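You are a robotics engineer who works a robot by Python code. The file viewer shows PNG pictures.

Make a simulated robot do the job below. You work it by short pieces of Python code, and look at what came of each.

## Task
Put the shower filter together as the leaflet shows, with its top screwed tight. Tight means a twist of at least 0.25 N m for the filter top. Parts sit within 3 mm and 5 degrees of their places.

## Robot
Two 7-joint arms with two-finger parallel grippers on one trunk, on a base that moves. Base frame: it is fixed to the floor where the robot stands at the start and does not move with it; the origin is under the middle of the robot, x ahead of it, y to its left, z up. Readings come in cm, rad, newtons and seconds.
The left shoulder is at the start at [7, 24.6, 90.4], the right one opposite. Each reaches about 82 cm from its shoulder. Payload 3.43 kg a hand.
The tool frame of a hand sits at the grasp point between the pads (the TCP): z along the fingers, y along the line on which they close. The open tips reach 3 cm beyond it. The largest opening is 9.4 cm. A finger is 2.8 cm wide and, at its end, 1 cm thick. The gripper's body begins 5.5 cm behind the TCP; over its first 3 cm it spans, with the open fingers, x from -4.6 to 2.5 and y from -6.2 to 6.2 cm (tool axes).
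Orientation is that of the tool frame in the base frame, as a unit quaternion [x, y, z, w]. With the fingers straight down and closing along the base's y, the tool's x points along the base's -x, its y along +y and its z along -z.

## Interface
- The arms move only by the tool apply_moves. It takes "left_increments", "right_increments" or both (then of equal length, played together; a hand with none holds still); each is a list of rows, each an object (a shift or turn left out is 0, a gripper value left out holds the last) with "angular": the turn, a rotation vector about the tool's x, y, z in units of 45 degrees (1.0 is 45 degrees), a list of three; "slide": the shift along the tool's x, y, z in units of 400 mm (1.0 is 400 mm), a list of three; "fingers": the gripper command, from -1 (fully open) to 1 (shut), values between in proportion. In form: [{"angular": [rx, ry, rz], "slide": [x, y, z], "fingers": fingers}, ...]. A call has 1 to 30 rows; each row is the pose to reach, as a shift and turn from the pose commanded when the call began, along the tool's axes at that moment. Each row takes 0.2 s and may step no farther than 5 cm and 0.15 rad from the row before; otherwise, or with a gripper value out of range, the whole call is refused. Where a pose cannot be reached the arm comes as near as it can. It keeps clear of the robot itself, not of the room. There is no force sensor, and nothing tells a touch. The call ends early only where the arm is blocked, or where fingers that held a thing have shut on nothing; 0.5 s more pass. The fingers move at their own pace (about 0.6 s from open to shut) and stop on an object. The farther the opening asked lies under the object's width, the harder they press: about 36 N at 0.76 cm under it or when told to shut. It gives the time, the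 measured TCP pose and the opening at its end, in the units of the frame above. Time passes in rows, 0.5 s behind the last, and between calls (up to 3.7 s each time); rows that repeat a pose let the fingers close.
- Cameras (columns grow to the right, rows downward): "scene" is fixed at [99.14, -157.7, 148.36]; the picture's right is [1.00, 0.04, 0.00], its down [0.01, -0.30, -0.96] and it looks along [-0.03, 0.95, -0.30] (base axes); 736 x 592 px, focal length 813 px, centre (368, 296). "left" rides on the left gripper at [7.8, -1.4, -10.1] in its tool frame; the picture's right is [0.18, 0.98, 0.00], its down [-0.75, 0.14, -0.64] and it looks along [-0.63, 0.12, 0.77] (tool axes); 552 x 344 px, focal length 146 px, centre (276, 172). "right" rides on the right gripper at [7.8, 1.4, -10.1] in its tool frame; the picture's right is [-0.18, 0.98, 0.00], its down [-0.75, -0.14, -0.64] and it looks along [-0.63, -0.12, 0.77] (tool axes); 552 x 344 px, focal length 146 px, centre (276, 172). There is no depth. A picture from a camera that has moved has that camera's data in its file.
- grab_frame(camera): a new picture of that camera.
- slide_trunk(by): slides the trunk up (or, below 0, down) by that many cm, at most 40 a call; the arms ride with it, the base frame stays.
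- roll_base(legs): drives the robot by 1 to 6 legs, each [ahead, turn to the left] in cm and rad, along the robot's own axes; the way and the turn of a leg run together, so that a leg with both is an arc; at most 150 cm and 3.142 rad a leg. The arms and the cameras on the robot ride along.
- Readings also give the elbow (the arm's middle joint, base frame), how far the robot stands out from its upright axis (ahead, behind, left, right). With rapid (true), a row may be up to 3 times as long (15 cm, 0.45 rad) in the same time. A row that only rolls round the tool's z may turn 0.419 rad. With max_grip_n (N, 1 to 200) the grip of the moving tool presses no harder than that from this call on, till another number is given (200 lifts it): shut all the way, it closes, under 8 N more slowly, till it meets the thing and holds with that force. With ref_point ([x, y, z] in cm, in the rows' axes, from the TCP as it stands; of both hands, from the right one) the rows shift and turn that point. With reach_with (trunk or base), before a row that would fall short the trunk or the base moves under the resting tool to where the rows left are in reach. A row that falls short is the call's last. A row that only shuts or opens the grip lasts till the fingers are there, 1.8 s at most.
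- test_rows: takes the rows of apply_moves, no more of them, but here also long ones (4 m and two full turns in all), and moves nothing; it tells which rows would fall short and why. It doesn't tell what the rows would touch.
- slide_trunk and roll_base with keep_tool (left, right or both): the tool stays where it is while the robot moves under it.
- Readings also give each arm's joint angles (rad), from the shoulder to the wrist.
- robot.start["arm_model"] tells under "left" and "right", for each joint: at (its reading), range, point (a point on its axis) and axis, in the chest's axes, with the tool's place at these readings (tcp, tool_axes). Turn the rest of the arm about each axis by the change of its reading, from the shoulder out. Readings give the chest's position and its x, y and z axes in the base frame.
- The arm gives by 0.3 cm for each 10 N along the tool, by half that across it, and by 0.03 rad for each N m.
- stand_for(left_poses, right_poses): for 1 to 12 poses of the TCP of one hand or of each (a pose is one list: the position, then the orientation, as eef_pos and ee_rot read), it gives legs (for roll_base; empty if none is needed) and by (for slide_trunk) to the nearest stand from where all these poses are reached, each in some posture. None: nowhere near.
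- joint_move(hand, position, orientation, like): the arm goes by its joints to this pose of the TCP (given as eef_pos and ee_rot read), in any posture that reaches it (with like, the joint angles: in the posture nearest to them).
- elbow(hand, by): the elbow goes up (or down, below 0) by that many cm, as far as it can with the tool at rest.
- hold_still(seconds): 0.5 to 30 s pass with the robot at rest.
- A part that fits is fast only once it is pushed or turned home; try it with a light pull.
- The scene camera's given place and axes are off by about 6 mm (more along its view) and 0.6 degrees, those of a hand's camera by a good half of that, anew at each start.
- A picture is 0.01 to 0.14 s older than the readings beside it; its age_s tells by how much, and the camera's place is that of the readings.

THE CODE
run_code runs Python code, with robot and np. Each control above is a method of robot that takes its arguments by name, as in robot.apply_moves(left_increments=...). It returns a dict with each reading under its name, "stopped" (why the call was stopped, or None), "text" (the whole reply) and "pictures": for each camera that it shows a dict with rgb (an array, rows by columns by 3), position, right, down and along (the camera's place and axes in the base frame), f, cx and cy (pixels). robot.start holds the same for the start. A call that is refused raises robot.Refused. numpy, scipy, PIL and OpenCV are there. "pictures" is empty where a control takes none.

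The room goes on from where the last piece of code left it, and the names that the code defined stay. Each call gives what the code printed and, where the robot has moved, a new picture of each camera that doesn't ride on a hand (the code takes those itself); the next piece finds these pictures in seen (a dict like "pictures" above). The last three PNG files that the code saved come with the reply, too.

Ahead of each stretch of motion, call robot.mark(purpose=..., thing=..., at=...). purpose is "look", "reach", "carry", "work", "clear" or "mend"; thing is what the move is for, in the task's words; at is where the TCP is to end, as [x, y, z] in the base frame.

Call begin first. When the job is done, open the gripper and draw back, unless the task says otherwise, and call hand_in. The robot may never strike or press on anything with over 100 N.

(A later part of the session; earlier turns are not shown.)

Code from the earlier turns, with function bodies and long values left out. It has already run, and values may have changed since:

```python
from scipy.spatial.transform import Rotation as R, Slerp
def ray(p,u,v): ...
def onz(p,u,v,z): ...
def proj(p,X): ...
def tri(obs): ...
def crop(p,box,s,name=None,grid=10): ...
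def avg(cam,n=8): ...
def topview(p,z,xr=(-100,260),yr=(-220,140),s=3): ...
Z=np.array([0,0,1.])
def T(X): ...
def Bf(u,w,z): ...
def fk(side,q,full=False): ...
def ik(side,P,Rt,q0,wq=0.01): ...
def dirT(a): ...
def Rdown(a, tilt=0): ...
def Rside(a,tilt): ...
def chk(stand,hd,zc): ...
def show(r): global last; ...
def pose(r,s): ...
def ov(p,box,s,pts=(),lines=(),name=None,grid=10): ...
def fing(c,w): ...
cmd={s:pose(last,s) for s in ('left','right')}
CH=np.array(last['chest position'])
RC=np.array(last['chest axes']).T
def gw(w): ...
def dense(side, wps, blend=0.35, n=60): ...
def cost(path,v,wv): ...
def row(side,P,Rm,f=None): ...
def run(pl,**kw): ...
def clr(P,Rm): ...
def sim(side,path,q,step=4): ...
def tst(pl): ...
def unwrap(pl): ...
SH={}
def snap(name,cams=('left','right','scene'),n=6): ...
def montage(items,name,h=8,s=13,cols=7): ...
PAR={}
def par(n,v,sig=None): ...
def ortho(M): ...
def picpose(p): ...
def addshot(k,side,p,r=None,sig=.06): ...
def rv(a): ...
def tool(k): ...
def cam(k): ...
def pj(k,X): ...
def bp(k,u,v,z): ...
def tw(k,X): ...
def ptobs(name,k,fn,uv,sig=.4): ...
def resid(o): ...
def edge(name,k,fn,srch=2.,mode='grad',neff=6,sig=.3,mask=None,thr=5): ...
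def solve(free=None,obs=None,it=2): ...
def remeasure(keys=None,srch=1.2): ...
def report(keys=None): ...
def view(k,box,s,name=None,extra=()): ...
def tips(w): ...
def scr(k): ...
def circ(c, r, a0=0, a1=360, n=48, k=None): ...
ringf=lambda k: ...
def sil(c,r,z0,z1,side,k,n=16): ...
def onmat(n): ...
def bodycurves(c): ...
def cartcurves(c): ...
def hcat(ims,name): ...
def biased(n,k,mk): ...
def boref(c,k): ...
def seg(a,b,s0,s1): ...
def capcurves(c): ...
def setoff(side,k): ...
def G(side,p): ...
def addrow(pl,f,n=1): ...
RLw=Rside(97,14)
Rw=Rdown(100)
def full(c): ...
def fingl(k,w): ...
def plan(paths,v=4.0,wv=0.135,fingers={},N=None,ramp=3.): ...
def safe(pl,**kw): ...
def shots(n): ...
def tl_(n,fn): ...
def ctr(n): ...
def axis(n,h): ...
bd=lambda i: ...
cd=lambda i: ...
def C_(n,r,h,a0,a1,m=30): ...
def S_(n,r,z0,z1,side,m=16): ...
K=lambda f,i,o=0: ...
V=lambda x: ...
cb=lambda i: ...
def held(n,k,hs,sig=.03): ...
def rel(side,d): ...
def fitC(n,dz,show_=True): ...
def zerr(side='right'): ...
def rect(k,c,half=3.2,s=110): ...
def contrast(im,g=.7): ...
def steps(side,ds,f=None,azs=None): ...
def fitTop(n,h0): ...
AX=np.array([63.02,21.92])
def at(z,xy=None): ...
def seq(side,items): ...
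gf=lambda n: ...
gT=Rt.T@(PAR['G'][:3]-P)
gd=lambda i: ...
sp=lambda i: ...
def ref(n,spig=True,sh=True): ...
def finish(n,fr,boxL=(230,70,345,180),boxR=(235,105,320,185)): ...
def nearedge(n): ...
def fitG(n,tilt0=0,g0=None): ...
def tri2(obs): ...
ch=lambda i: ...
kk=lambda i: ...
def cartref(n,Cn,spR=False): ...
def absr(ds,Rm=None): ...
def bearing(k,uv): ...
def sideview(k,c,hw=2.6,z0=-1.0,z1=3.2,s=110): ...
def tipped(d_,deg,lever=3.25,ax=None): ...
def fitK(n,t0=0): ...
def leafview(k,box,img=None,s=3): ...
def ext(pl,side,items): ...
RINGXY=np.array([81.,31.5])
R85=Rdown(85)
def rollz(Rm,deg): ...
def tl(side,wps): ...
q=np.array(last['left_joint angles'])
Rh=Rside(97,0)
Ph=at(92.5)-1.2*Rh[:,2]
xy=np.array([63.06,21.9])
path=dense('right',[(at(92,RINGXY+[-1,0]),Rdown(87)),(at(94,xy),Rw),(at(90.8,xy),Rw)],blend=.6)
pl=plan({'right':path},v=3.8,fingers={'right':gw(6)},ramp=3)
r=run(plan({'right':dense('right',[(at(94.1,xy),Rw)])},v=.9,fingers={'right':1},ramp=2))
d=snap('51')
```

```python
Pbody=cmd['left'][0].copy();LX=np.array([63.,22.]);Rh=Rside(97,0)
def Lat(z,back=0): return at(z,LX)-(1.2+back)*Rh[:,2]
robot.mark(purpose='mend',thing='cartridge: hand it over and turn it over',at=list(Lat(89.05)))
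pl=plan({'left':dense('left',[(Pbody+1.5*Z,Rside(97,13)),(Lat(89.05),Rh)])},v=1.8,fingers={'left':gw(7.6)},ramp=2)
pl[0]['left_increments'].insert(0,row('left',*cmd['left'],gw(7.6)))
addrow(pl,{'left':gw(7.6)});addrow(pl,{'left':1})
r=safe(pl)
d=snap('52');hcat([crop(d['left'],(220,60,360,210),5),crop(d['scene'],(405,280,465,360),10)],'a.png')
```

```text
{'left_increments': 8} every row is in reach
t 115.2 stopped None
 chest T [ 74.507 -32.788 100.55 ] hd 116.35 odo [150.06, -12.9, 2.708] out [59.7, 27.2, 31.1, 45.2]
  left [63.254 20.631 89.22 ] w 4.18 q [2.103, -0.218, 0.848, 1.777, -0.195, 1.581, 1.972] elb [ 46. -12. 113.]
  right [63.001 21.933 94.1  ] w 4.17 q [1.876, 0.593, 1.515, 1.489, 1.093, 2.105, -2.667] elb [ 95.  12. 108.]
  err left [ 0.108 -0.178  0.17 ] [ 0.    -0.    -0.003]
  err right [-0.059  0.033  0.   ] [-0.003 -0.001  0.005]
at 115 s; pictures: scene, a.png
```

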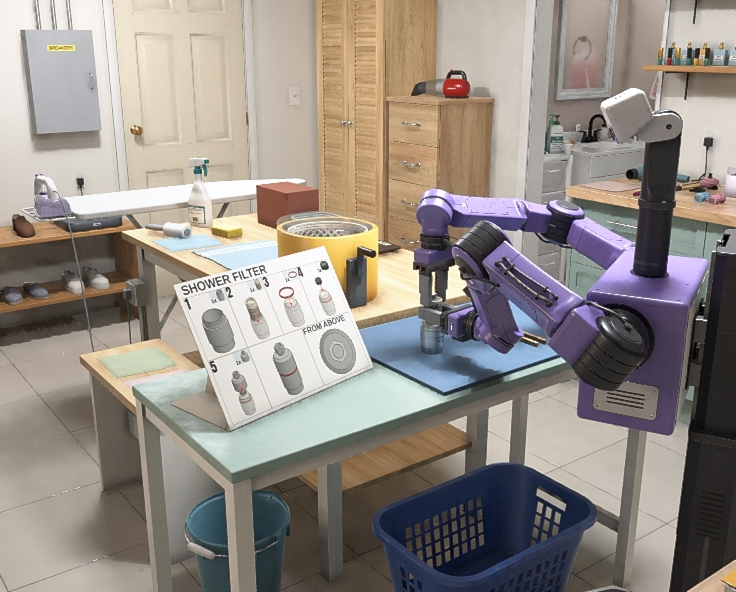

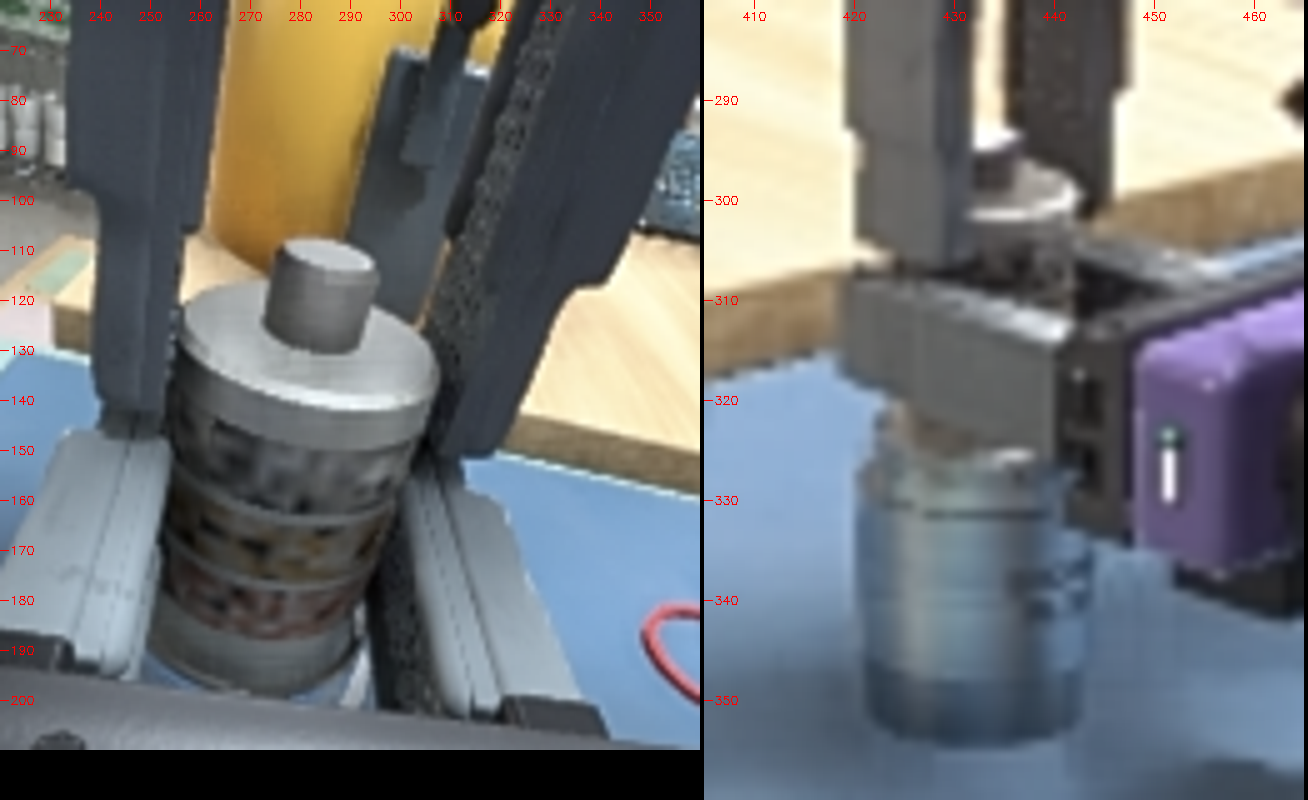

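```python
def both(Ls,Rs):
    a,b=seq('left',Ls),seq('right',Rs);return ({**a[0],**b[0]},{**a[1],**b[1]})
o6=gw(6.2)
pl=both([(Lat(z),Rh,1) for z in(89.05,89.05,89.4,90.1,91,91.7,92)],[(at(z,xy),Rw,o6) for z in(94.1,94.8,96.2,98,99.7,101,101.6)])
r=safe(pl)
angs=np.cumsum([6,12,18,22,22,22,22,22,18,11,5])
r=safe(seq('left',[(Lat(92),rollz(Rh,a),1) for a in angs]))
d=snap('53');hcat([crop(d['left'],(220,60,360,210),4),crop(d['right'],(235,90,320,190),8),crop(d['scene'],(405,260,465,360),8)],'a.png')
```

```text
{'left_increments': 7, 'right_increments': 7} every row is in reach
t 117.3 stopped None
 chest T [ 74.507 -32.788 100.55 ] hd 116.34 odo [150.06, -12.9, 2.708] out [59.6, 27.2, 30.9, 43.7]
  left [63.146 20.768 91.98 ] w 4.18 q [2.152, -0.169, 0.901, 1.803, -0.152, 1.545, 1.936] elb [ 45. -12. 114.]
  right [ 63.149  21.943 101.76 ] w 6.16 q [2.042, 0.525, 1.477, 1.356, 1.134, 2.248, -2.808] elb [ 94.  11. 112.]
  err left [-0.   -0.04 -0.02] [ 0.    -0.    -0.003]
  err right [0.089 0.043 0.16 ] [-0.005 -0.002  0.005]
{'left_increments': 11} every row is in reach
t 120.0 stopped None
 chest T [ 74.528 -32.779 100.59 ] hd 116.35 odo [150.06, -12.9, 2.708] out [59.6, 27.2, 31.2, 43.7]
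  left [63.172 20.786 91.97 ] w 4.18 q [2.229, -0.237, 0.85, 1.799, -0.075, 1.511, -1.108] elb [ 47. -13. 116.]
  right [ 63.163  21.944 101.74 ] w 6.16 q [2.04, 0.527, 1.477, 1.356, 1.133, 2.248, -2.806] elb [ 94.  11. 112.]
  err left [ 0.026 -0.023 -0.03 ] [-0.002  0.004 -0.006]
  err right [0.103 0.044 0.14 ] [-0.005 -0.002  0.005]
at 120 s; pictures: scene, a.png
```

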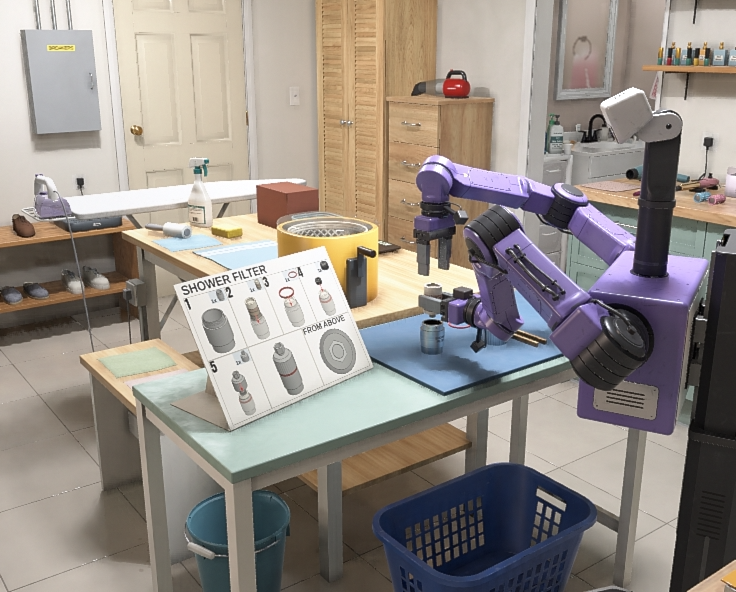

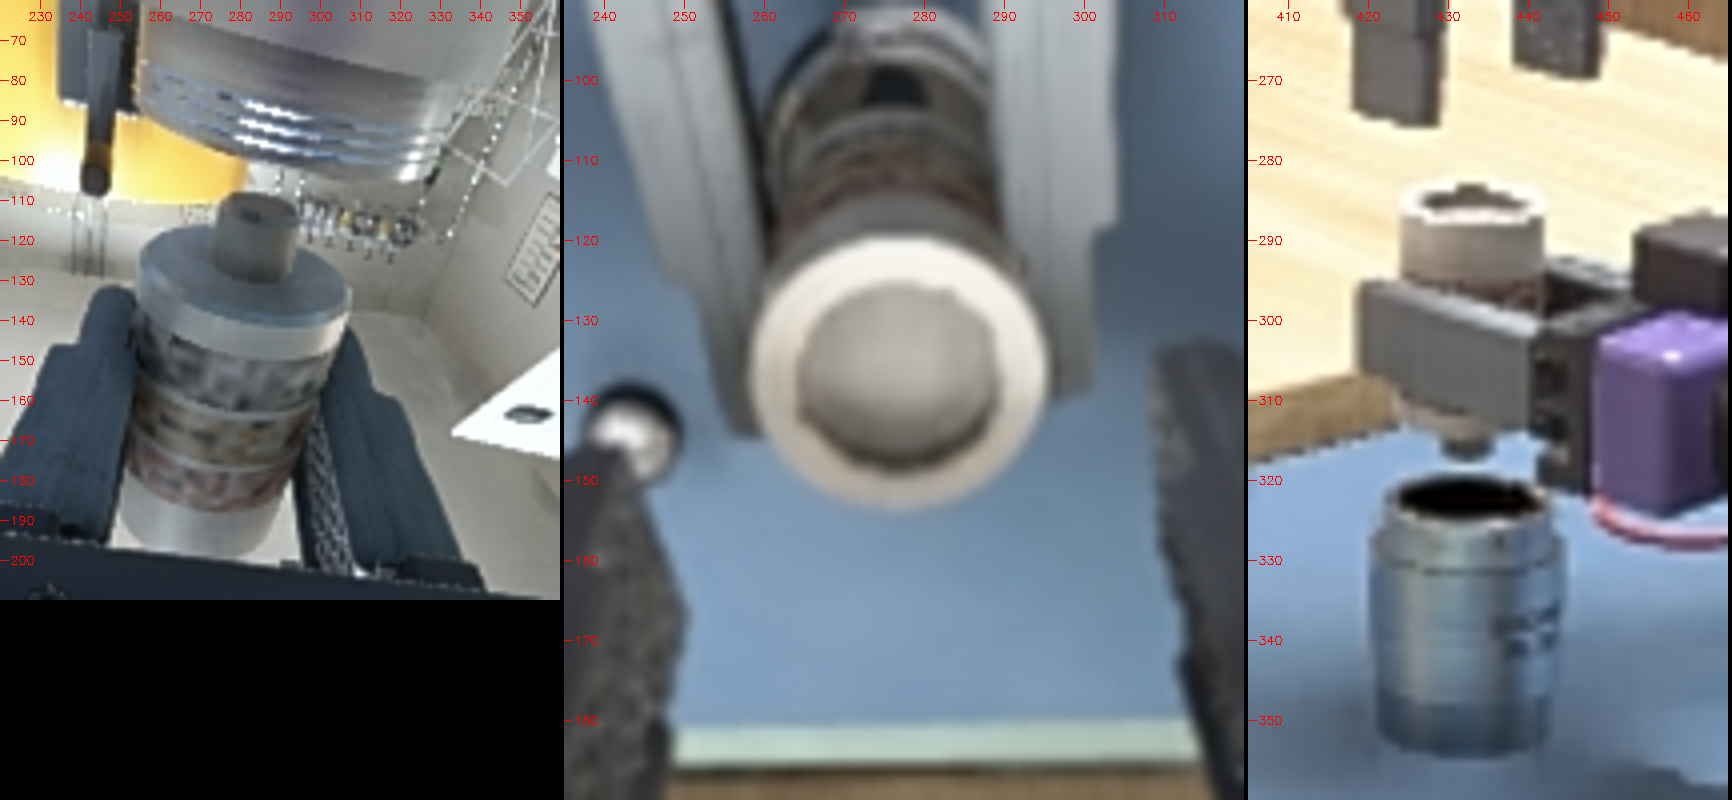

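```python
shots('53')
par('C53',[63,21.95,95.65,0,0],[.4,.4,.15,.01,.01]);par('rc',[2.11,1.52],[.015,.1]);rc=lambda i:PAR['rc'][i]
edge('o','R53',C_('C53',K(rc,0,.02),V(0),0,360,48),2.5,neff=10);edge('i','R53',C_('C53',K(rc,1),V(0),0,360,48),2.5,neff=6)
edge('chn','L53',C_('C53',K(ch,0),V(-6.55+.135),-65,65),3)
sd=finish('53',['C53','rc','sh_R53','sh_L53']);print(PAR['C53'],PAR['rc'],tool('R53')[0])
```

```text
o@R53 n48 m0.05 s0.12; i@R53 n48 m-0.00 s0.24; chn@L53 n18 m0.00 s0.66; 
[62.947 21.974 95.616  0.011 -0.001] [2.117 1.516] [ 62.953  21.928 101.708]
at 120 s; pictures: a.png
```

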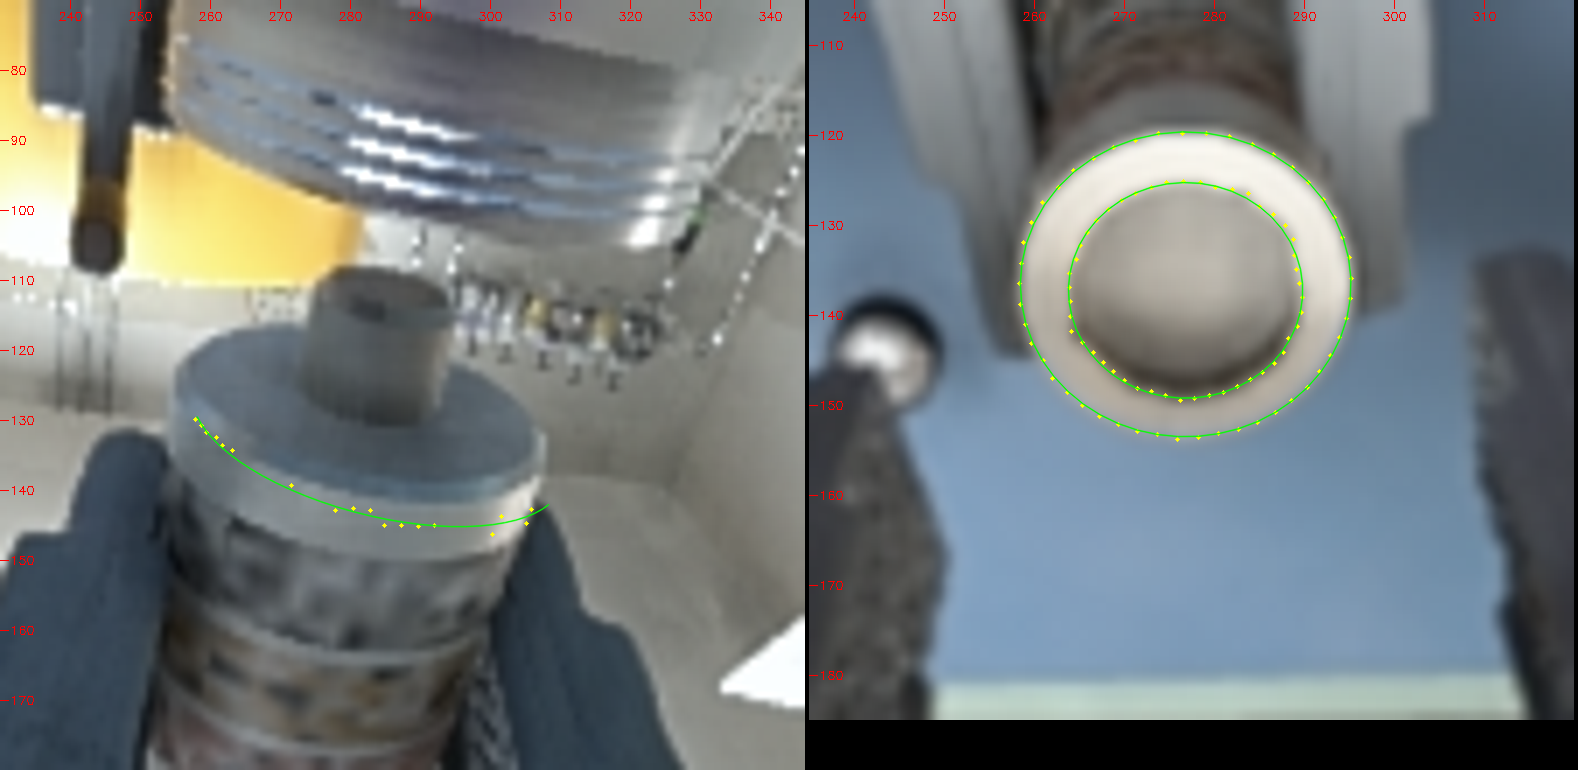

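```python
print({k:(T(v[0]).round(2)) for k,v in cmd.items()})
```

```text
{'left': array([63.15, 20.81, 92.  ]), 'right': array([ 63.06,  21.9 , 101.6 ])}
at 120 s; pictures: none, as the robot has not moved
```

```python
d=snap('54')
hcat([crop(d['left'],(200,40,380,220),4),crop(d['right'],(215,70,340,200),5),crop(d['scene'],(405,260,465,360),7)],'a.png')
print([k for k in PAR if not k.startswith('sh_')])
```

```text
['cam_left', 'cam_right', 'cam_scene', 'matFL', 'matFR', 'matBR', 'tabFL', 'tabFR', 'tabBR', 'tabBL', 'leaffoot', 'woodR', 'leafTL', 'leafTR', 'leafBR', 'zm', 'tip', 'scr', 'ring', 'body', 'bd', 'cart', 'cd', 'b_boreL4', 'b_boreS', 'b_boreR3', 'b_boreL3', 'b_ctR4', 'matBL', 'cap', 'kd', 'cart2', 'B', 'C', 'cb', 'B10', 'C10', 'B11', 'C11', 'B12', 'C12', 'B13', 'C13', 'B14', 'C14', 'B15', 'C15', 'B17', 'C17', 'sp', 'G', 'gd', 'neck', 'B22', 'C22', 'G22', 'B23', 'C23', 'G23', 'B24', 'C24', 'G24', 'B25', 'C25', 'G25', 'B26', 'C26', 'G26', 'ch', 'kk', 'C30', 'K30', 'C31', 'K31', 'C32', 'K32', 'C33', 'K33', 'C34', 'K34', 'C35', 'K35', 'C36', 'K36', 'C37', 'K37', 'C38', 'K38', 'C39', 'K39', 'C40', 'K40', 'C41', 'K41', 'C42', 'K42', 'C43', 'K43', 'C44', 'K44', 'B46', 'C46', 'C53', 'rc']
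at 120 s; pictures: a.png
```

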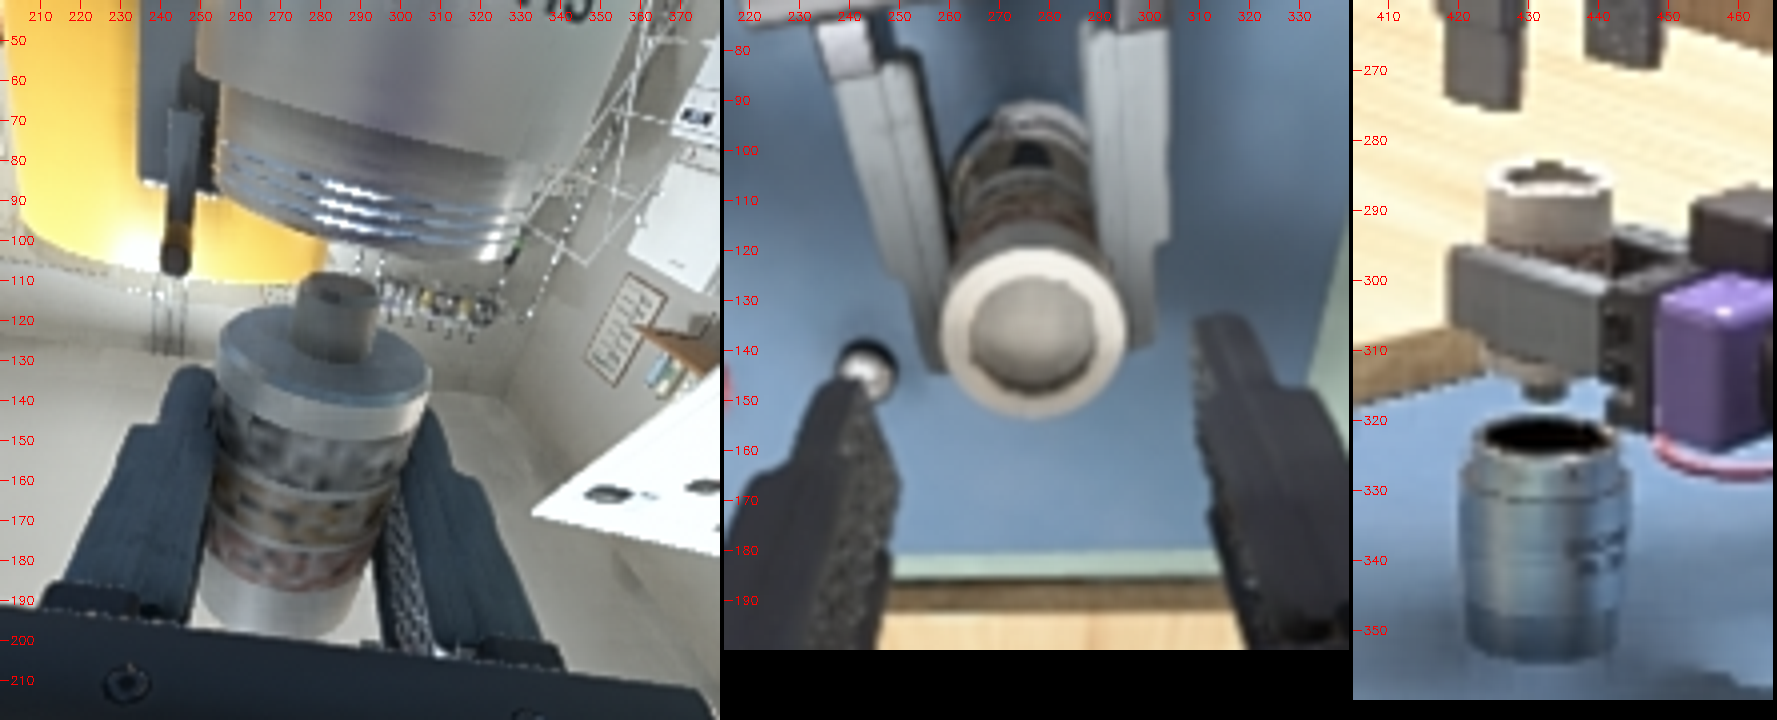

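```python
for k in ['bd','cd','cb','sp','ch','rc','gd','kk','kd','B17','B46','C46','C53','C17','zm','tip','scr','neck']: print(k,PAR[k])
print(LX,AX,T(Pbody),gT)
```

```text
bd [2.245 2.473 2.912 2.532 7.167 5.861 1.792]
cd [2.135 6.5   0.75  7.8  ]
cb [2.096 1.816]
sp [0.775 1.19  0.67  1.99 ]
ch [ 2.132 -0.135]
rc [2.117 1.516]
gd [2.53 2.92 0.35]
kk [1.445 1.357 1.46 ]
kd [1.451 1.4  ]
B17 [62.938 21.89  79.115  0.008  0.003]
B46 [62.938 21.89  79.115  0.008  0.003]
C46 [62.997 21.87  87.524  0.003 -0.009]
C53 [62.947 21.974 95.616  0.011 -0.001]
C17 [63.004 21.893 87.518  0.006 -0.007]
zm [79.099]
tip [1.343 0.057 3.004]
scr [ 2.41   2.141  3.907 -6.338]
neck [2.48]
[63. 22.] [63.02 21.92] [63.142 20.844 83.035] [-0.093 -0.012  2.914]
at 120 s; pictures: none, as the robot has not moved
```

```python
shots('54');n='54';L,Rr='L54','R54'
rc=lambda i:PAR['rc'][i]
print(tool(Rr)[0],tool(L)[0],T(last['right_eef_pos']))
par('D54',[62.9,21.97,89.03,0.01,0],[.3,.3,.3,.03,.03])
par('B54',PAR['B17'],[.2,.2,.02,.005,.005])
edge('top',Rr,C_('D54',K(rc,0),V(6.55),95,265),2);edge('topn',Rr,C_('D54',K(rc,0),V(6.55),-60,60),1.5);edge('rec',Rr,C_('D54',K(rc,1),V(6.55),-180,180),1.5)
edge('bot',L,C_('D54',K(rc,0),V(0.135),-70,70),2.5)
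edge('sl',L,S_('D54',K(rc,0),4.8,6.3,-1),2,neff=3);edge('sr',L,S_('D54',K(rc,0),4.8,6.3,1),2,neff=3)
edge('spb',L,C_('D54',K(sp,0),V(0),-70,70),2.5,neff=4)
edge('rim',L,C_('B54',K(bd,1),K(bd,4),-60,60),3)
finish('54',['D54','B54','sh_L54','sh_R54'],(230,60,360,205),(240,85,315,165))
print(PAR['D54'],axis('D54',6.55),PAR['B54'],axis('B54',bd(4)),tool(Rr)[0])
```

```text
[ 62.993  21.928 101.723] [63.238 20.823 91.979] [ 63.163  21.944 101.74 ]
top@R54 n30 m0.17 s0.14; topn@R54 n30 m0.18 s0.14; rec@R54 n30 m-0.08 s0.25; bot@L54 n18 m-0.11 s0.79; sl@L54 n14 m0.54 s0.74; sr@L54 n16 m-0.56 s0.68; spb@L54 n17 m0.27 s0.41; rim@L54 n8 m-0.19 s1.07; 
[62.887 22.148 88.99   0.017 -0.017] [62.999 22.033 95.54 ] [63.054 21.712 79.121  0.007  0.002] [63.107 21.726 86.288] [ 63.002  21.966 101.679]
at 120 s; pictures: a.png
```

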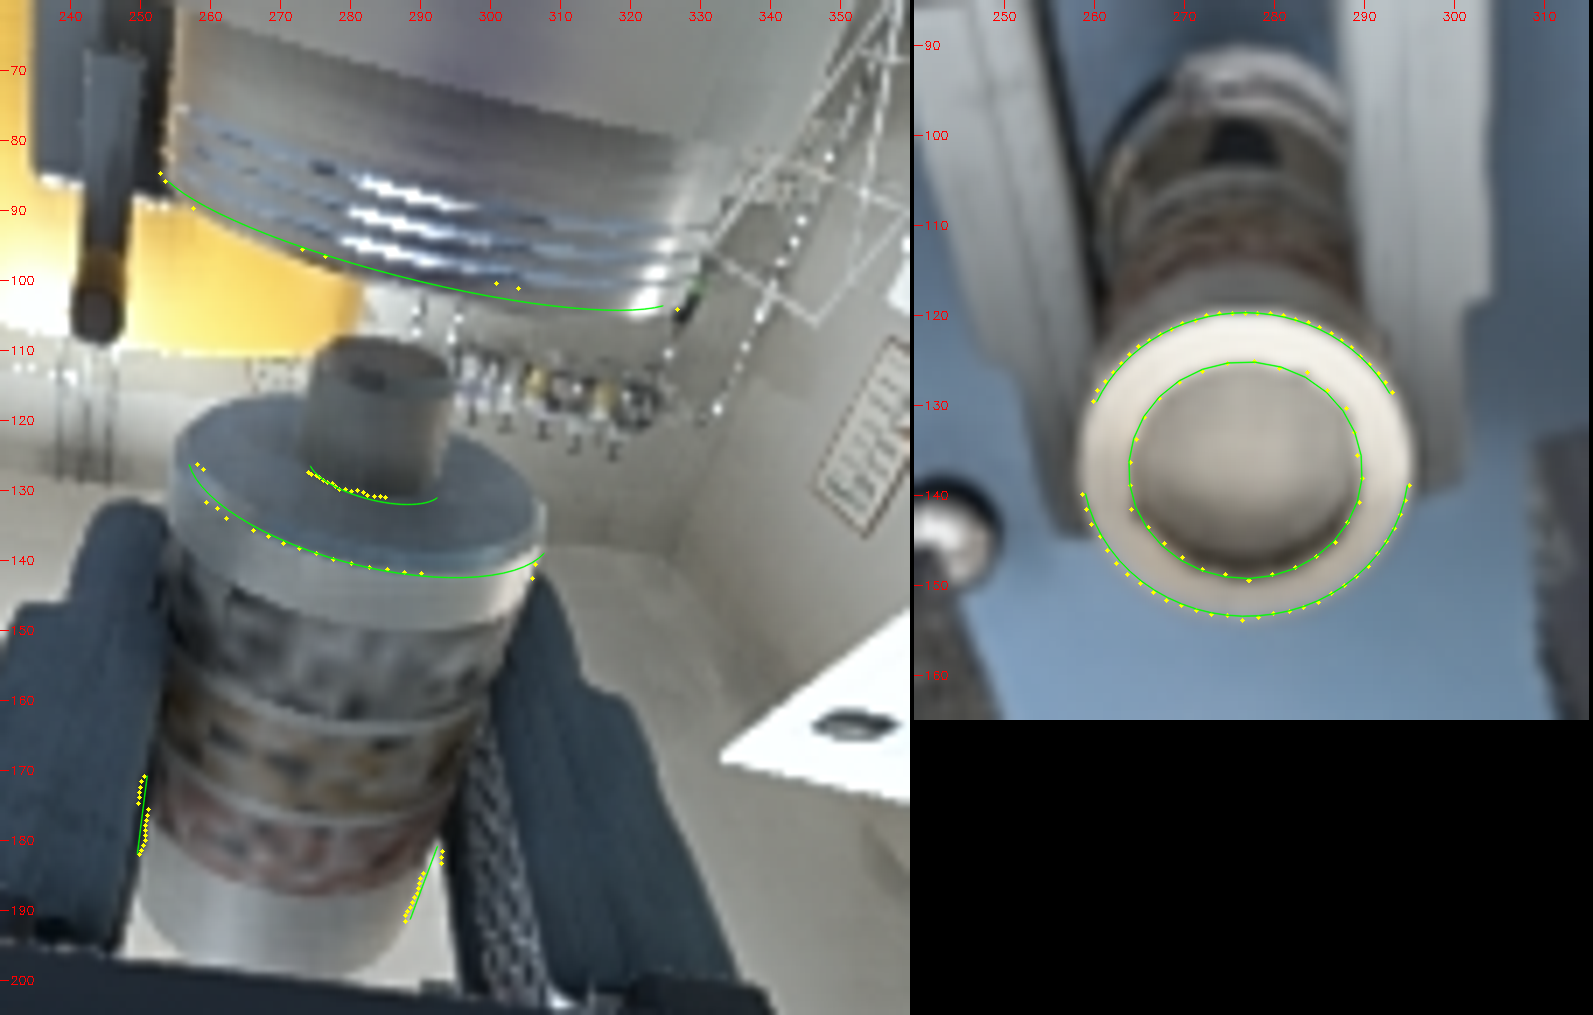

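```python
xy=(63.04,21.95)
robot.mark(purpose='reach',thing='cartridge',at=[float(x) for x in at(97.45,xy)])
pl=plan({'right':dense('right',[(at(97.45,xy),Rw)])},v=2.0,fingers={'right':gw(5.8)})
addrow(pl,{'right':1.0})
safe(pl)
d=snap('55')
hcat([crop(d['left'],(200,40,380,220),4),crop(d['right'],(215,70,340,200),5),crop(d['scene'],(405,260,465,360),7)],'a.png')
```

```text
{'right_increments': 6} every row is in reach
t 122.3 stopped None
 chest T [ 74.514 -32.78  100.58 ] hd 116.34 odo [150.06, -12.9, 2.708] out [59.9, 27.2, 31.2, 44.5]
  left [63.083 20.754 91.97 ] w 4.18 q [2.232, -0.236, 0.845, 1.805, -0.087, 1.51, -1.101] elb [ 47. -13. 116.]
  right [62.974 22.108 97.43 ] w 4.17 q [1.936, 0.564, 1.517, 1.431, 1.093, 2.182, -2.733] elb [ 94.  12. 110.]
  err left [-0.063 -0.055 -0.03 ] [ 0.004 -0.003 -0.   ]
  err right [-0.066  0.158 -0.02 ] [-0.001 -0.002  0.003]
at 122 s; pictures: scene, a.png
```

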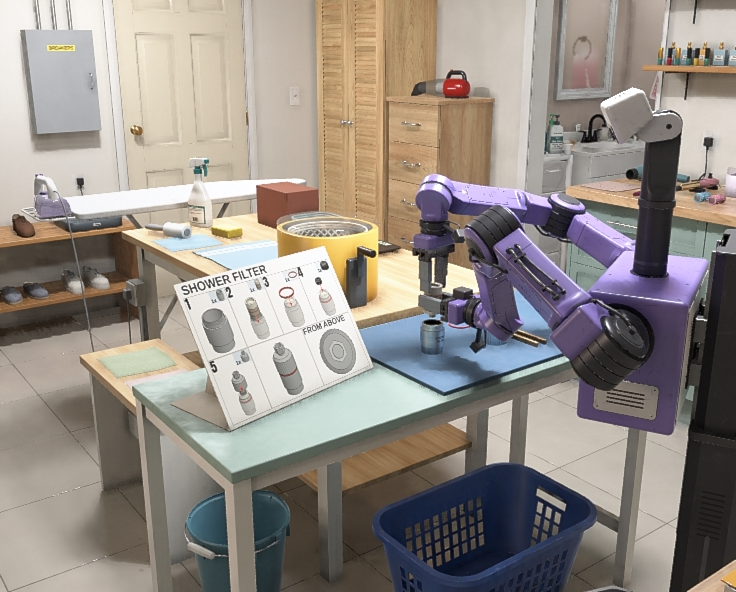

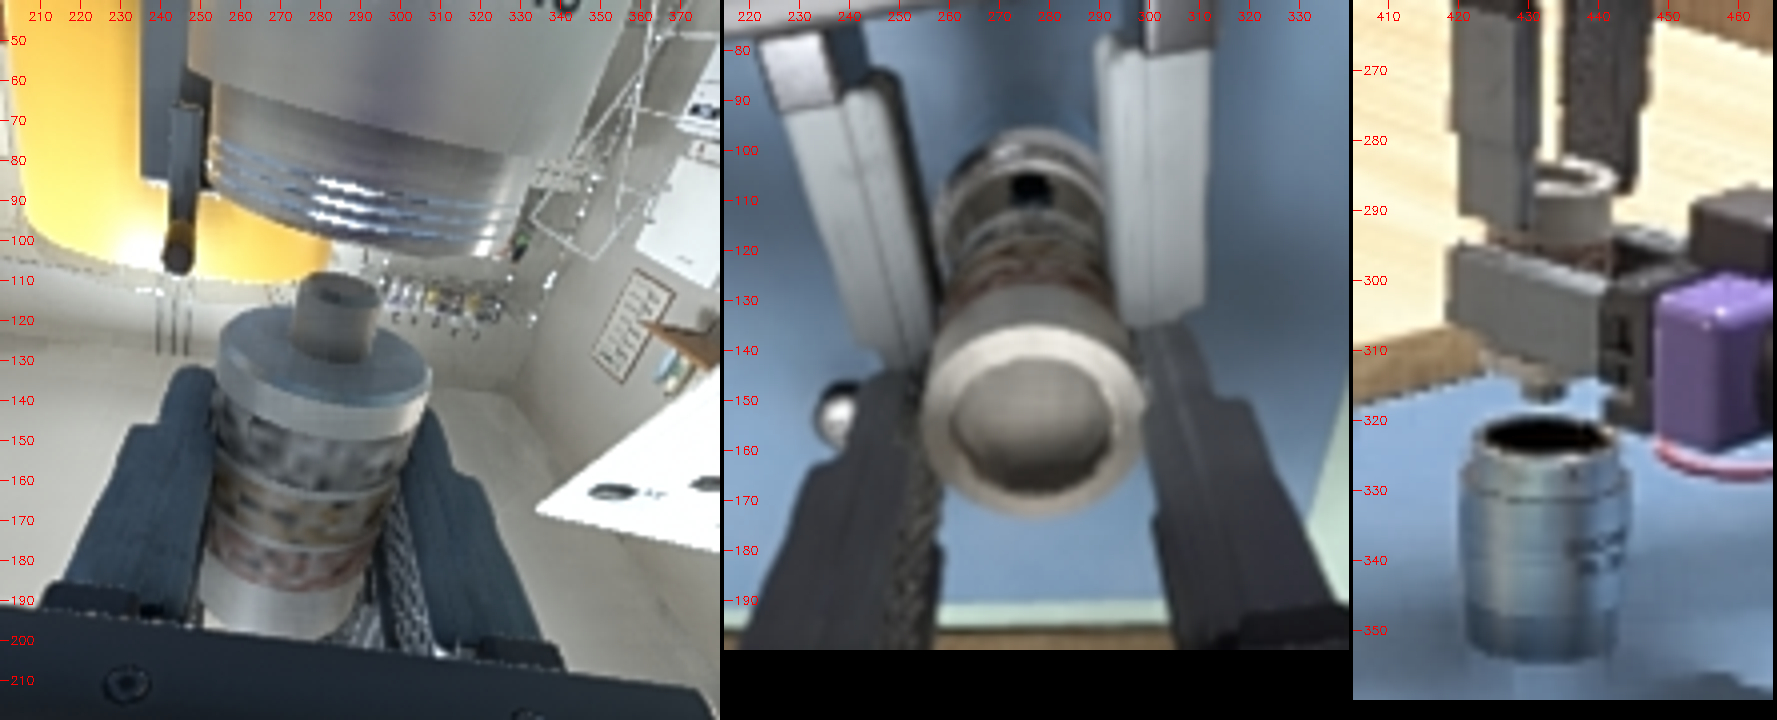

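```python
def items(side,start,wps,f=None,v=4.,wv=.135,blend=.35,ramp=3.,N=None):
    keep=cmd[side];cmd[side]=start
    try:
        pl=plan({side:dense(side,wps,blend)},v,wv,N=N,ramp=ramp);P0,R0_=start
        return [(P0+R0_@np.array(d['slide'])*40,R0_@rv(np.array(d['angular'])*np.pi/4),f) for d in pl[0][side+'_increments']]
    finally: cmd[side]=keep
f=gw(7.6)
it=[(*cmd['left'],f)]
it+=items('left',cmd['left'],[(Lat(92,5.5),rollz(Rh,180))],f,v=3,ramp=2)
it+=[(Lat(92,5.5),rollz(Rh,a),f) for a in (166,144,122,100,78,60)]
it+=items('left',it[-1][:2],[(Lat(88.3,5.5),rollz(Rside(97,7),20)),(Pbody-4.5*RLw[:,2]+.6*Z,RLw),(Pbody,RLw)],f,v=2.2,wv=.14,ramp=2)
print(len(it),np.degrees(R.from_matrix(Rh.T@Rside(97,0)).as_rotvec()))
for P,Rm,_ in it:
    c=[P+Rm@np.array([x,y,z]) for x in(-4.6,2.5) for y in(-6.2,6.2) for z in(-5.5,-8.5)]
    print(T(P).round(1),round(min(x[2] for x in c),1),T(P+Rm@np.array([7.8,-1.4,-10.1])).round(1))
pl=seq('left',it);tst(pl)
```

```text
21 [0. 0. 0.]
[63.1 20.8 92. ] 89.5 [65.8 11.  84.2]
[63.3 19.4 92. ] 89.5 [65.9  9.6 84.2]
[63.6 16.7 92. ] 89.5 [66.3  6.9 84.2]
[63.8 15.3 92. ] 89.5 [66.4  5.5 84.2]
[63.8 15.3 92. ] 88.1 [68.3  5.7 84.8]
[63.8 15.3 92. ] 86.3 [70.7  6.  86.5]
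[63.8 15.3 92. ] 85.4 [72.3  6.2 89.1]
[63.8 15.3 92. ] 85.5 [72.9  6.3 92. ]
[63.8 15.3 92. ] 85.0 [72.3  6.2 95. ]
[63.8 15.3 92. ] 84.3 [71.1  6.1 97.1]
[63.8 15.3 91.6] 84.0 [70.7  6.1 97.3]
[63.8 15.3 90.9] 83.4 [70.   6.2 97.5]
[63.8 15.3 90.2] 83.0 [69.1  6.3 97.6]
[63.8 15.4 89.5] 82.7 [68.1  6.4 97.6]
[63.8 15.4 88.8] 82.6 [67.   6.5 97.5]
[63.8 15.5 87.9] 82.4 [65.9  6.8 97. ]
[63.7 15.9 86.5] 82.0 [64.8  7.5 96.2]
[63.7 16.4 85.3] 81.8 [63.7  8.3 95.2]
[63.5 17.9 84.2] 81.1 [63.1  9.8 94.2]
[63.3 19.8 83.4] 80.3 [62.8 11.8 93.4]
[63.1 20.8 83. ] 79.9 [62.7 12.8 93. ]
{'left_increments': 21} every row is in reach
at 122 s; pictures: scene
```

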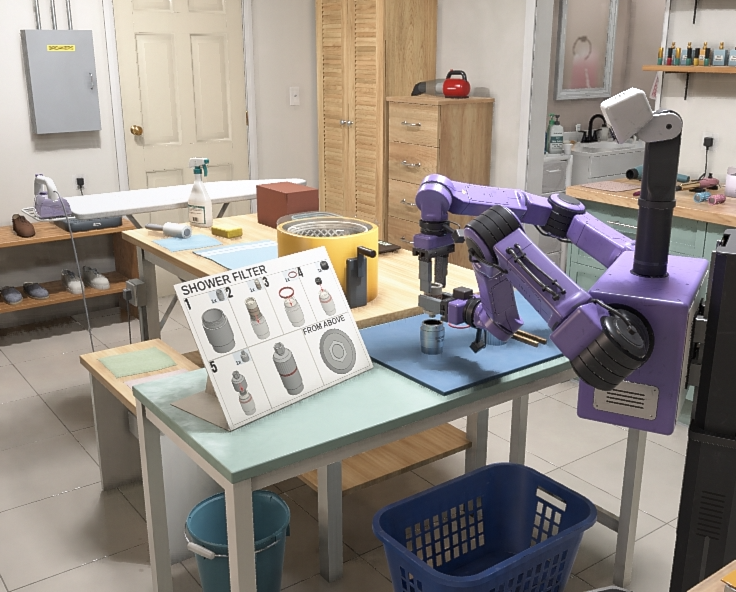

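```python
robot.mark(purpose='reach',thing='filter body',at=[float(x) for x in Pbody])
pl=seq('left',it+[(Pbody,RLw,1.0)]);safe(pl)
d=snap('56')
hcat([crop(d['left'],(220,20,360,190),5),crop(d['right'],(225,80,330,190),7),crop(d['scene'],(405,260,465,360),7)],'a.png')
```

```text
{'left_increments': 22} every row is in reach
t 128.1 stopped None
 chest T [ 74.493 -32.79  100.6  ] hd 116.35 odo [150.06, -12.9, 2.708] out [59.8, 27.2, 31.7, 44.6]
  left [63.247 20.815 82.99 ] w 5.95 q [1.215, 0.141, 1.515, 1.73, -0.56, 1.501, 1.11] elb [ 36. -13.  90.]
  right [63.001 22.061 97.4  ] w 4.17 q [1.934, 0.567, 1.517, 1.433, 1.094, 2.18, -2.731] elb [ 94.  12. 110.]
  err left [ 0.106 -0.029 -0.045] [-0.002 -0.003 -0.004]
  err right [-0.039  0.111 -0.05 ] [-0.001 -0.002  0.003]
at 128 s; pictures: scene, a.png
```

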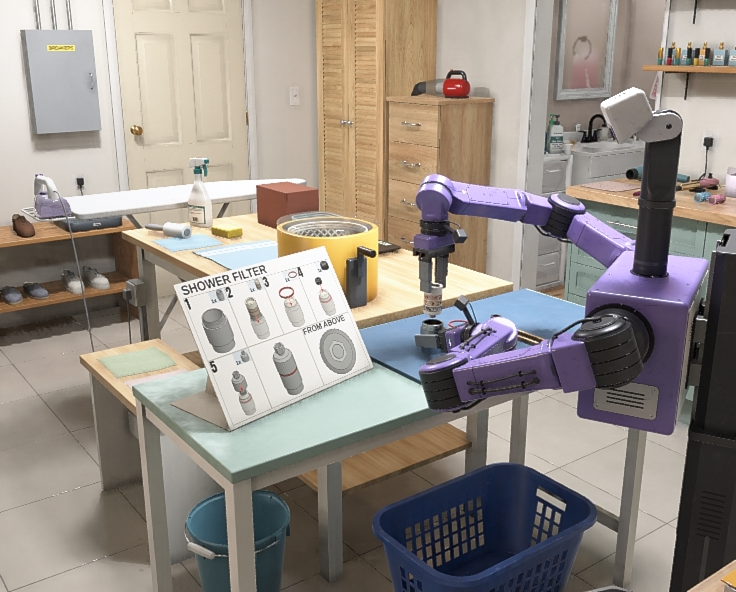

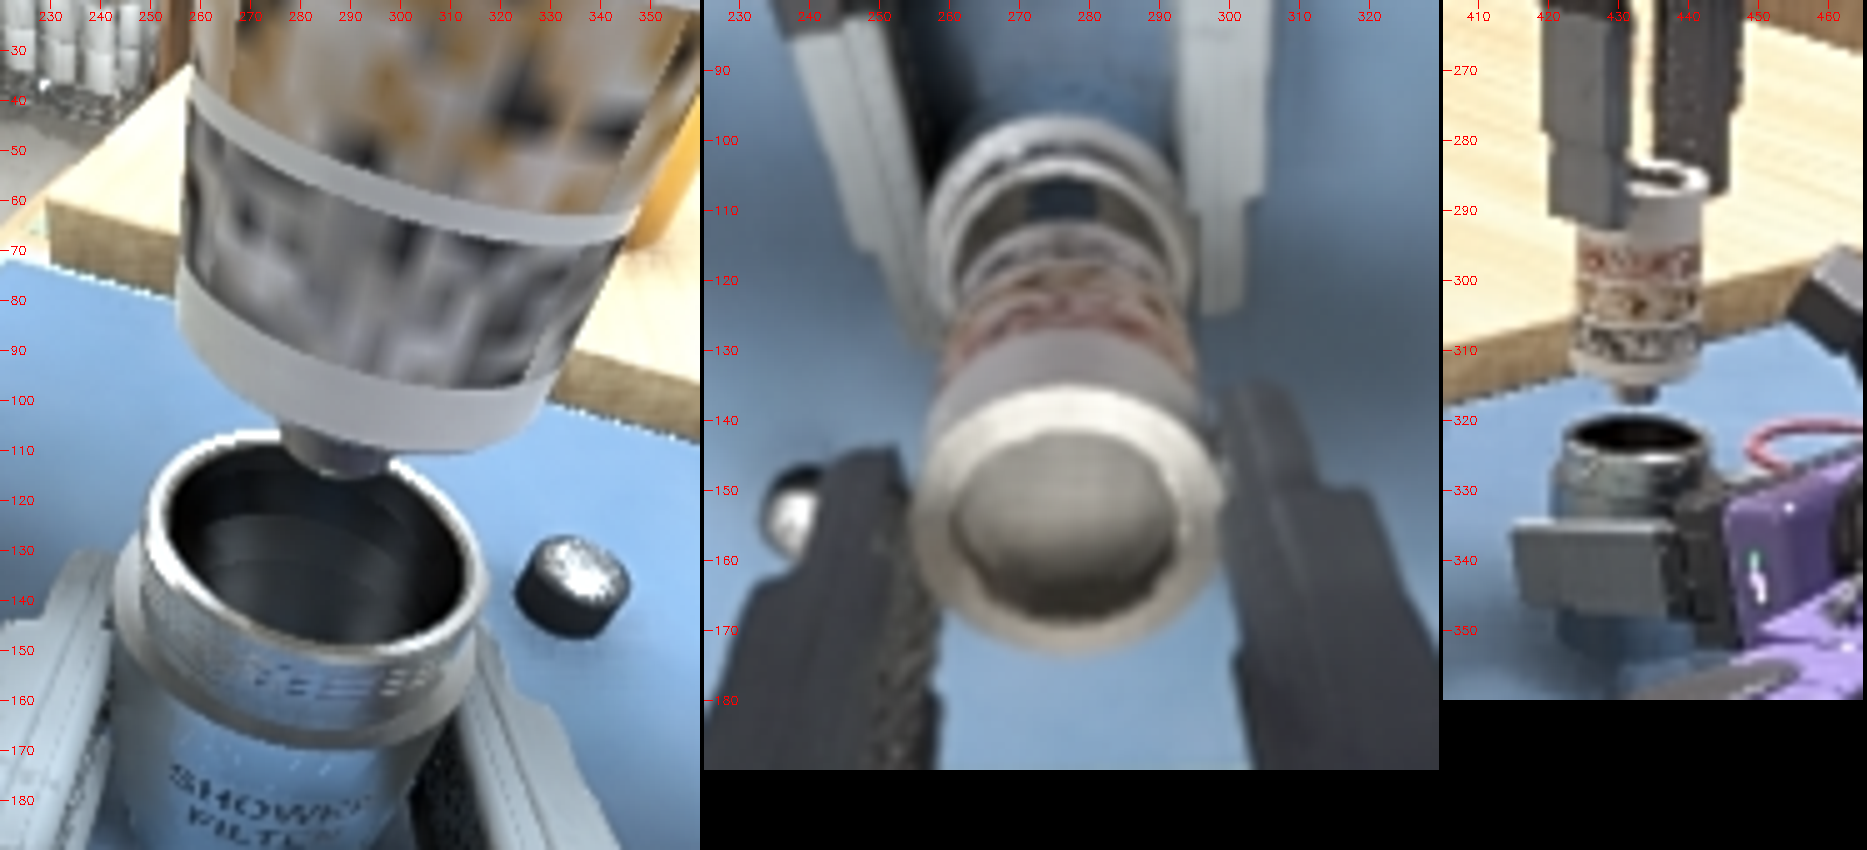

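```python
par('db',[0.66,2.25,4.75,2.117],[.1,.1,.1,.015]);db=lambda i:PAR['db'][i]
def fitD(n,d0,b0,free=(),spg=True):
    shots(n);L,Rr,S='L'+n,'R'+n,'S'+n;Bn,Dn='B'+n,'D'+n
    par(Bn,b0,[.15,.15,.04,.01,.01]);par(Dn,d0,[.3,.3,.15,.015,.015])
    PAR['sh_'+L]=PAR['sh_L17'].copy()*0
    edge('Bbore',L,C_(Bn,K(bd,0,-.03),K(bd,4),-65,65),1.8,sig=.4);edge('Bsh',L,C_(Bn,K(bd,2),K(bd,5),-75,75),2.5)
    edge('Bsh',Rr,C_(Bn,K(bd,2),K(bd,5),-65,65),2)
    edge('top',Rr,C_(Dn,K(rc,0),V(6.55),110,250),2);edge('rec',Rr,C_(Dn,K(rc,1),V(6.55),-180,180),1.5)
    edge('bot',L,C_(Dn,K(db,3),V(0.1),-70,70),3.5)
    edge('band',L,C_(Dn,K(db,3),K(db,0),-65,65),3.5)
    edge('sl',L,S_(Dn,K(db,3),.2,3.3,-1),2.5,neff=4);edge('sr',L,S_(Dn,K(db,3),.2,3.3,1),2.5,neff=4)
    finish(n,[Bn,Dn,'sh_'+L,'sh_'+Rr]+list(free),(230,30,365,180),(245,90,310,180))
    print(PAR[Bn],PAR[Dn],'mouth',axis(Bn,bd(4)),'bottom-mouth',axis(Dn,0)-axis(Bn,bd(4)),'top',axis(Dn,6.55),'tcp',tool(Rr)[0],PAR['db'])
fitD('56',[62.93,21.97,89.0,0.005,0],PAR['B17'],['db'])
```

```text
Bbore@L56 n22 m-0.08 s0.16; Bsh@L56 n25 m-0.03 s0.24; Bsh@R56 n29 m0.11 s0.30; top@R56 n29 m0.08 s0.21; rec@R56 n30 m0.11 s0.39; bot@L56 n28 m-0.02 s0.51; band@L56 n29 m-0.00 s0.17; sl@L56 n14 m-0.16 s0.54; sr@L56 n13 m0.07 s0.66; 
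[63.026 21.891 79.155  0.011  0.013] [63.005 21.915 88.923  0.003 -0.01 ] mouth [63.107 21.984 86.323] bottom-mouth [-0.102 -0.069  2.601] top [63.027 21.851 95.473] tcp [62.986 22.056 97.351] [0.743 2.25  4.75  2.127]
at 128 s; pictures: a.png
```

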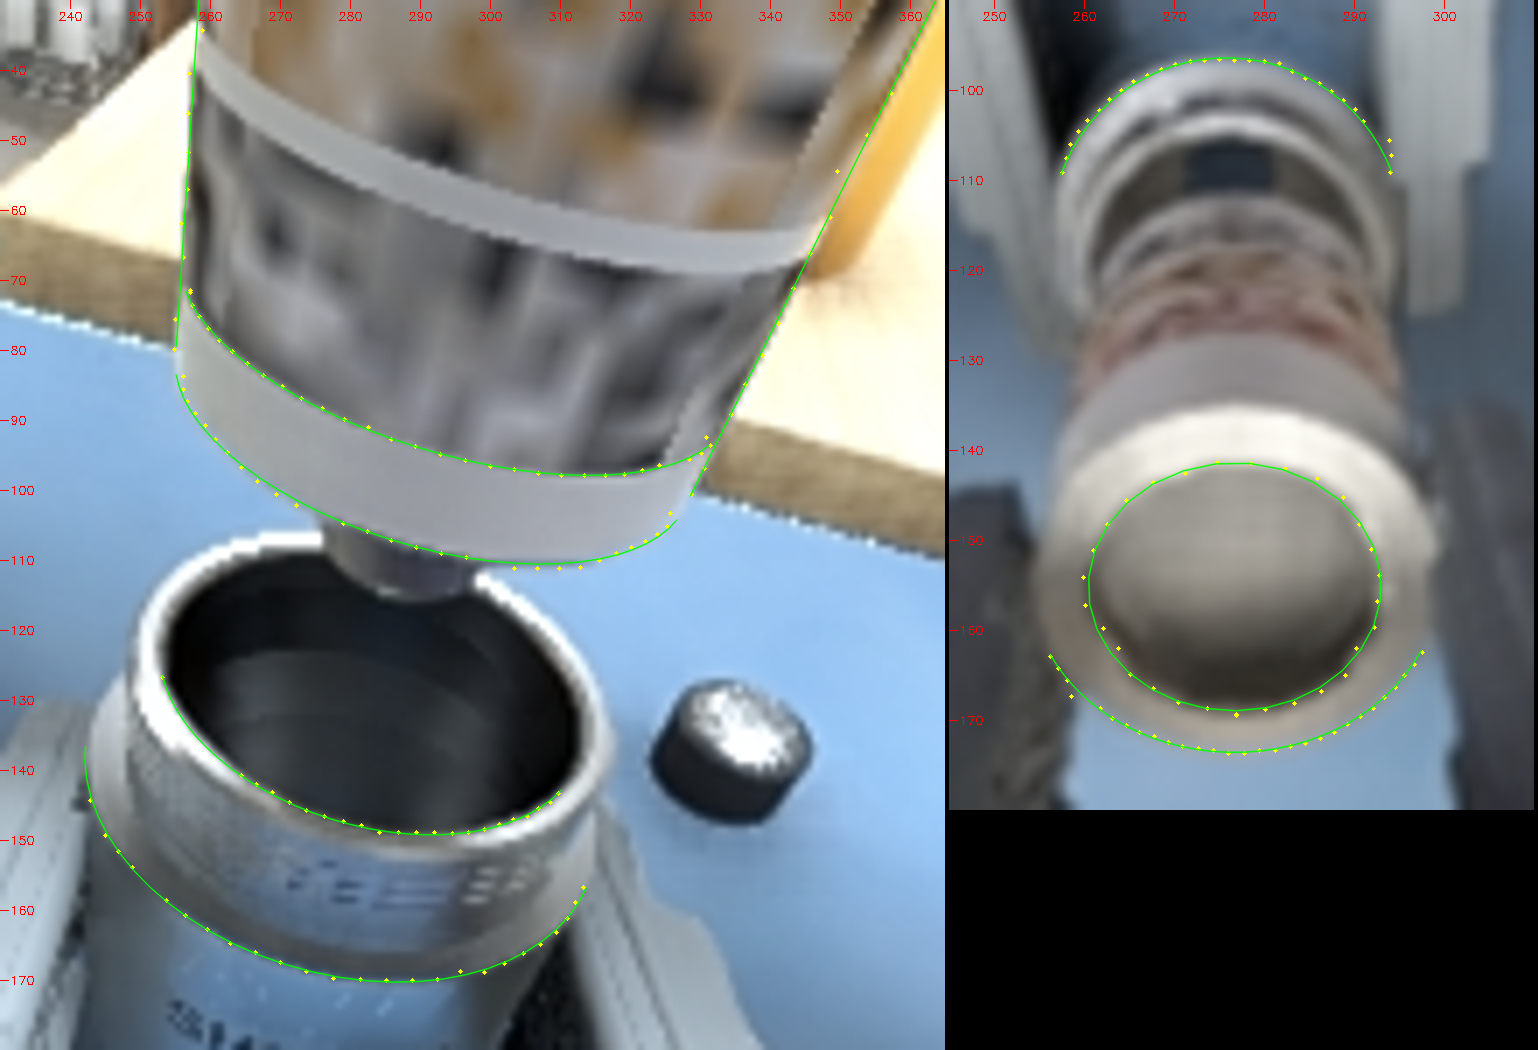

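```python
robot.mark(purpose='carry',thing='cartridge',at=[float(x) for x in rel('right',[.1,.07,-7.95])])
run(steps('right',[[.08,.05,-.7],[.11,.07,-1.7],[.11,.07,-2.3]]))
snap('57');fitD('57',PAR['D56']+[.1,.07,-2.3,0,0],PAR['B56'])
```

```text
t 129.2 stopped None
 chest T [ 74.507 -32.788 100.6  ] hd 116.34 odo [150.06, -12.9, 2.708] out [59.9, 27.2, 31.7, 45.0]
  left [63.247 20.815 82.99 ] w 5.95 q [1.215, 0.143, 1.515, 1.73, -0.559, 1.501, 1.108] elb [ 36. -13.  90.]
  right [63.196 22.034 95.29 ] w 4.17 q [1.892, 0.585, 1.52, 1.47, 1.091, 2.133, -2.691] elb [ 95.  12. 108.]
  err left [ 0.106 -0.029 -0.045] [-0.003 -0.    -0.005]
  err right [0.046 0.014 0.14 ] [-0.001 -0.002  0.003]
Bbore@L57 n30 m-0.02 s0.14; Bsh@L57 n30 m0.00 s0.25; Bsh@R57 n29 m0.06 s0.31; top@R57 n29 m0.03 s0.24; rec@R57 n30 m0.08 s0.40; bot@L57 n29 m0.04 s0.26; band@L57 n29 m-0.04 s0.18; sl@L57 n14 m0.00 s0.41; sr@L57 n15 m-0.01 s0.36; 
[63.059 21.863 79.16   0.012  0.014] [63.108 21.916 86.858  0.005 -0.008] mouth [63.145 21.963 86.327] bottom-mouth [-0.037 -0.047  0.531] top [63.139 21.867 93.408] tcp [63.098 22.091 95.254] [0.743 2.25  4.75  2.127]
at 129 s; pictures: scene, a.png
```

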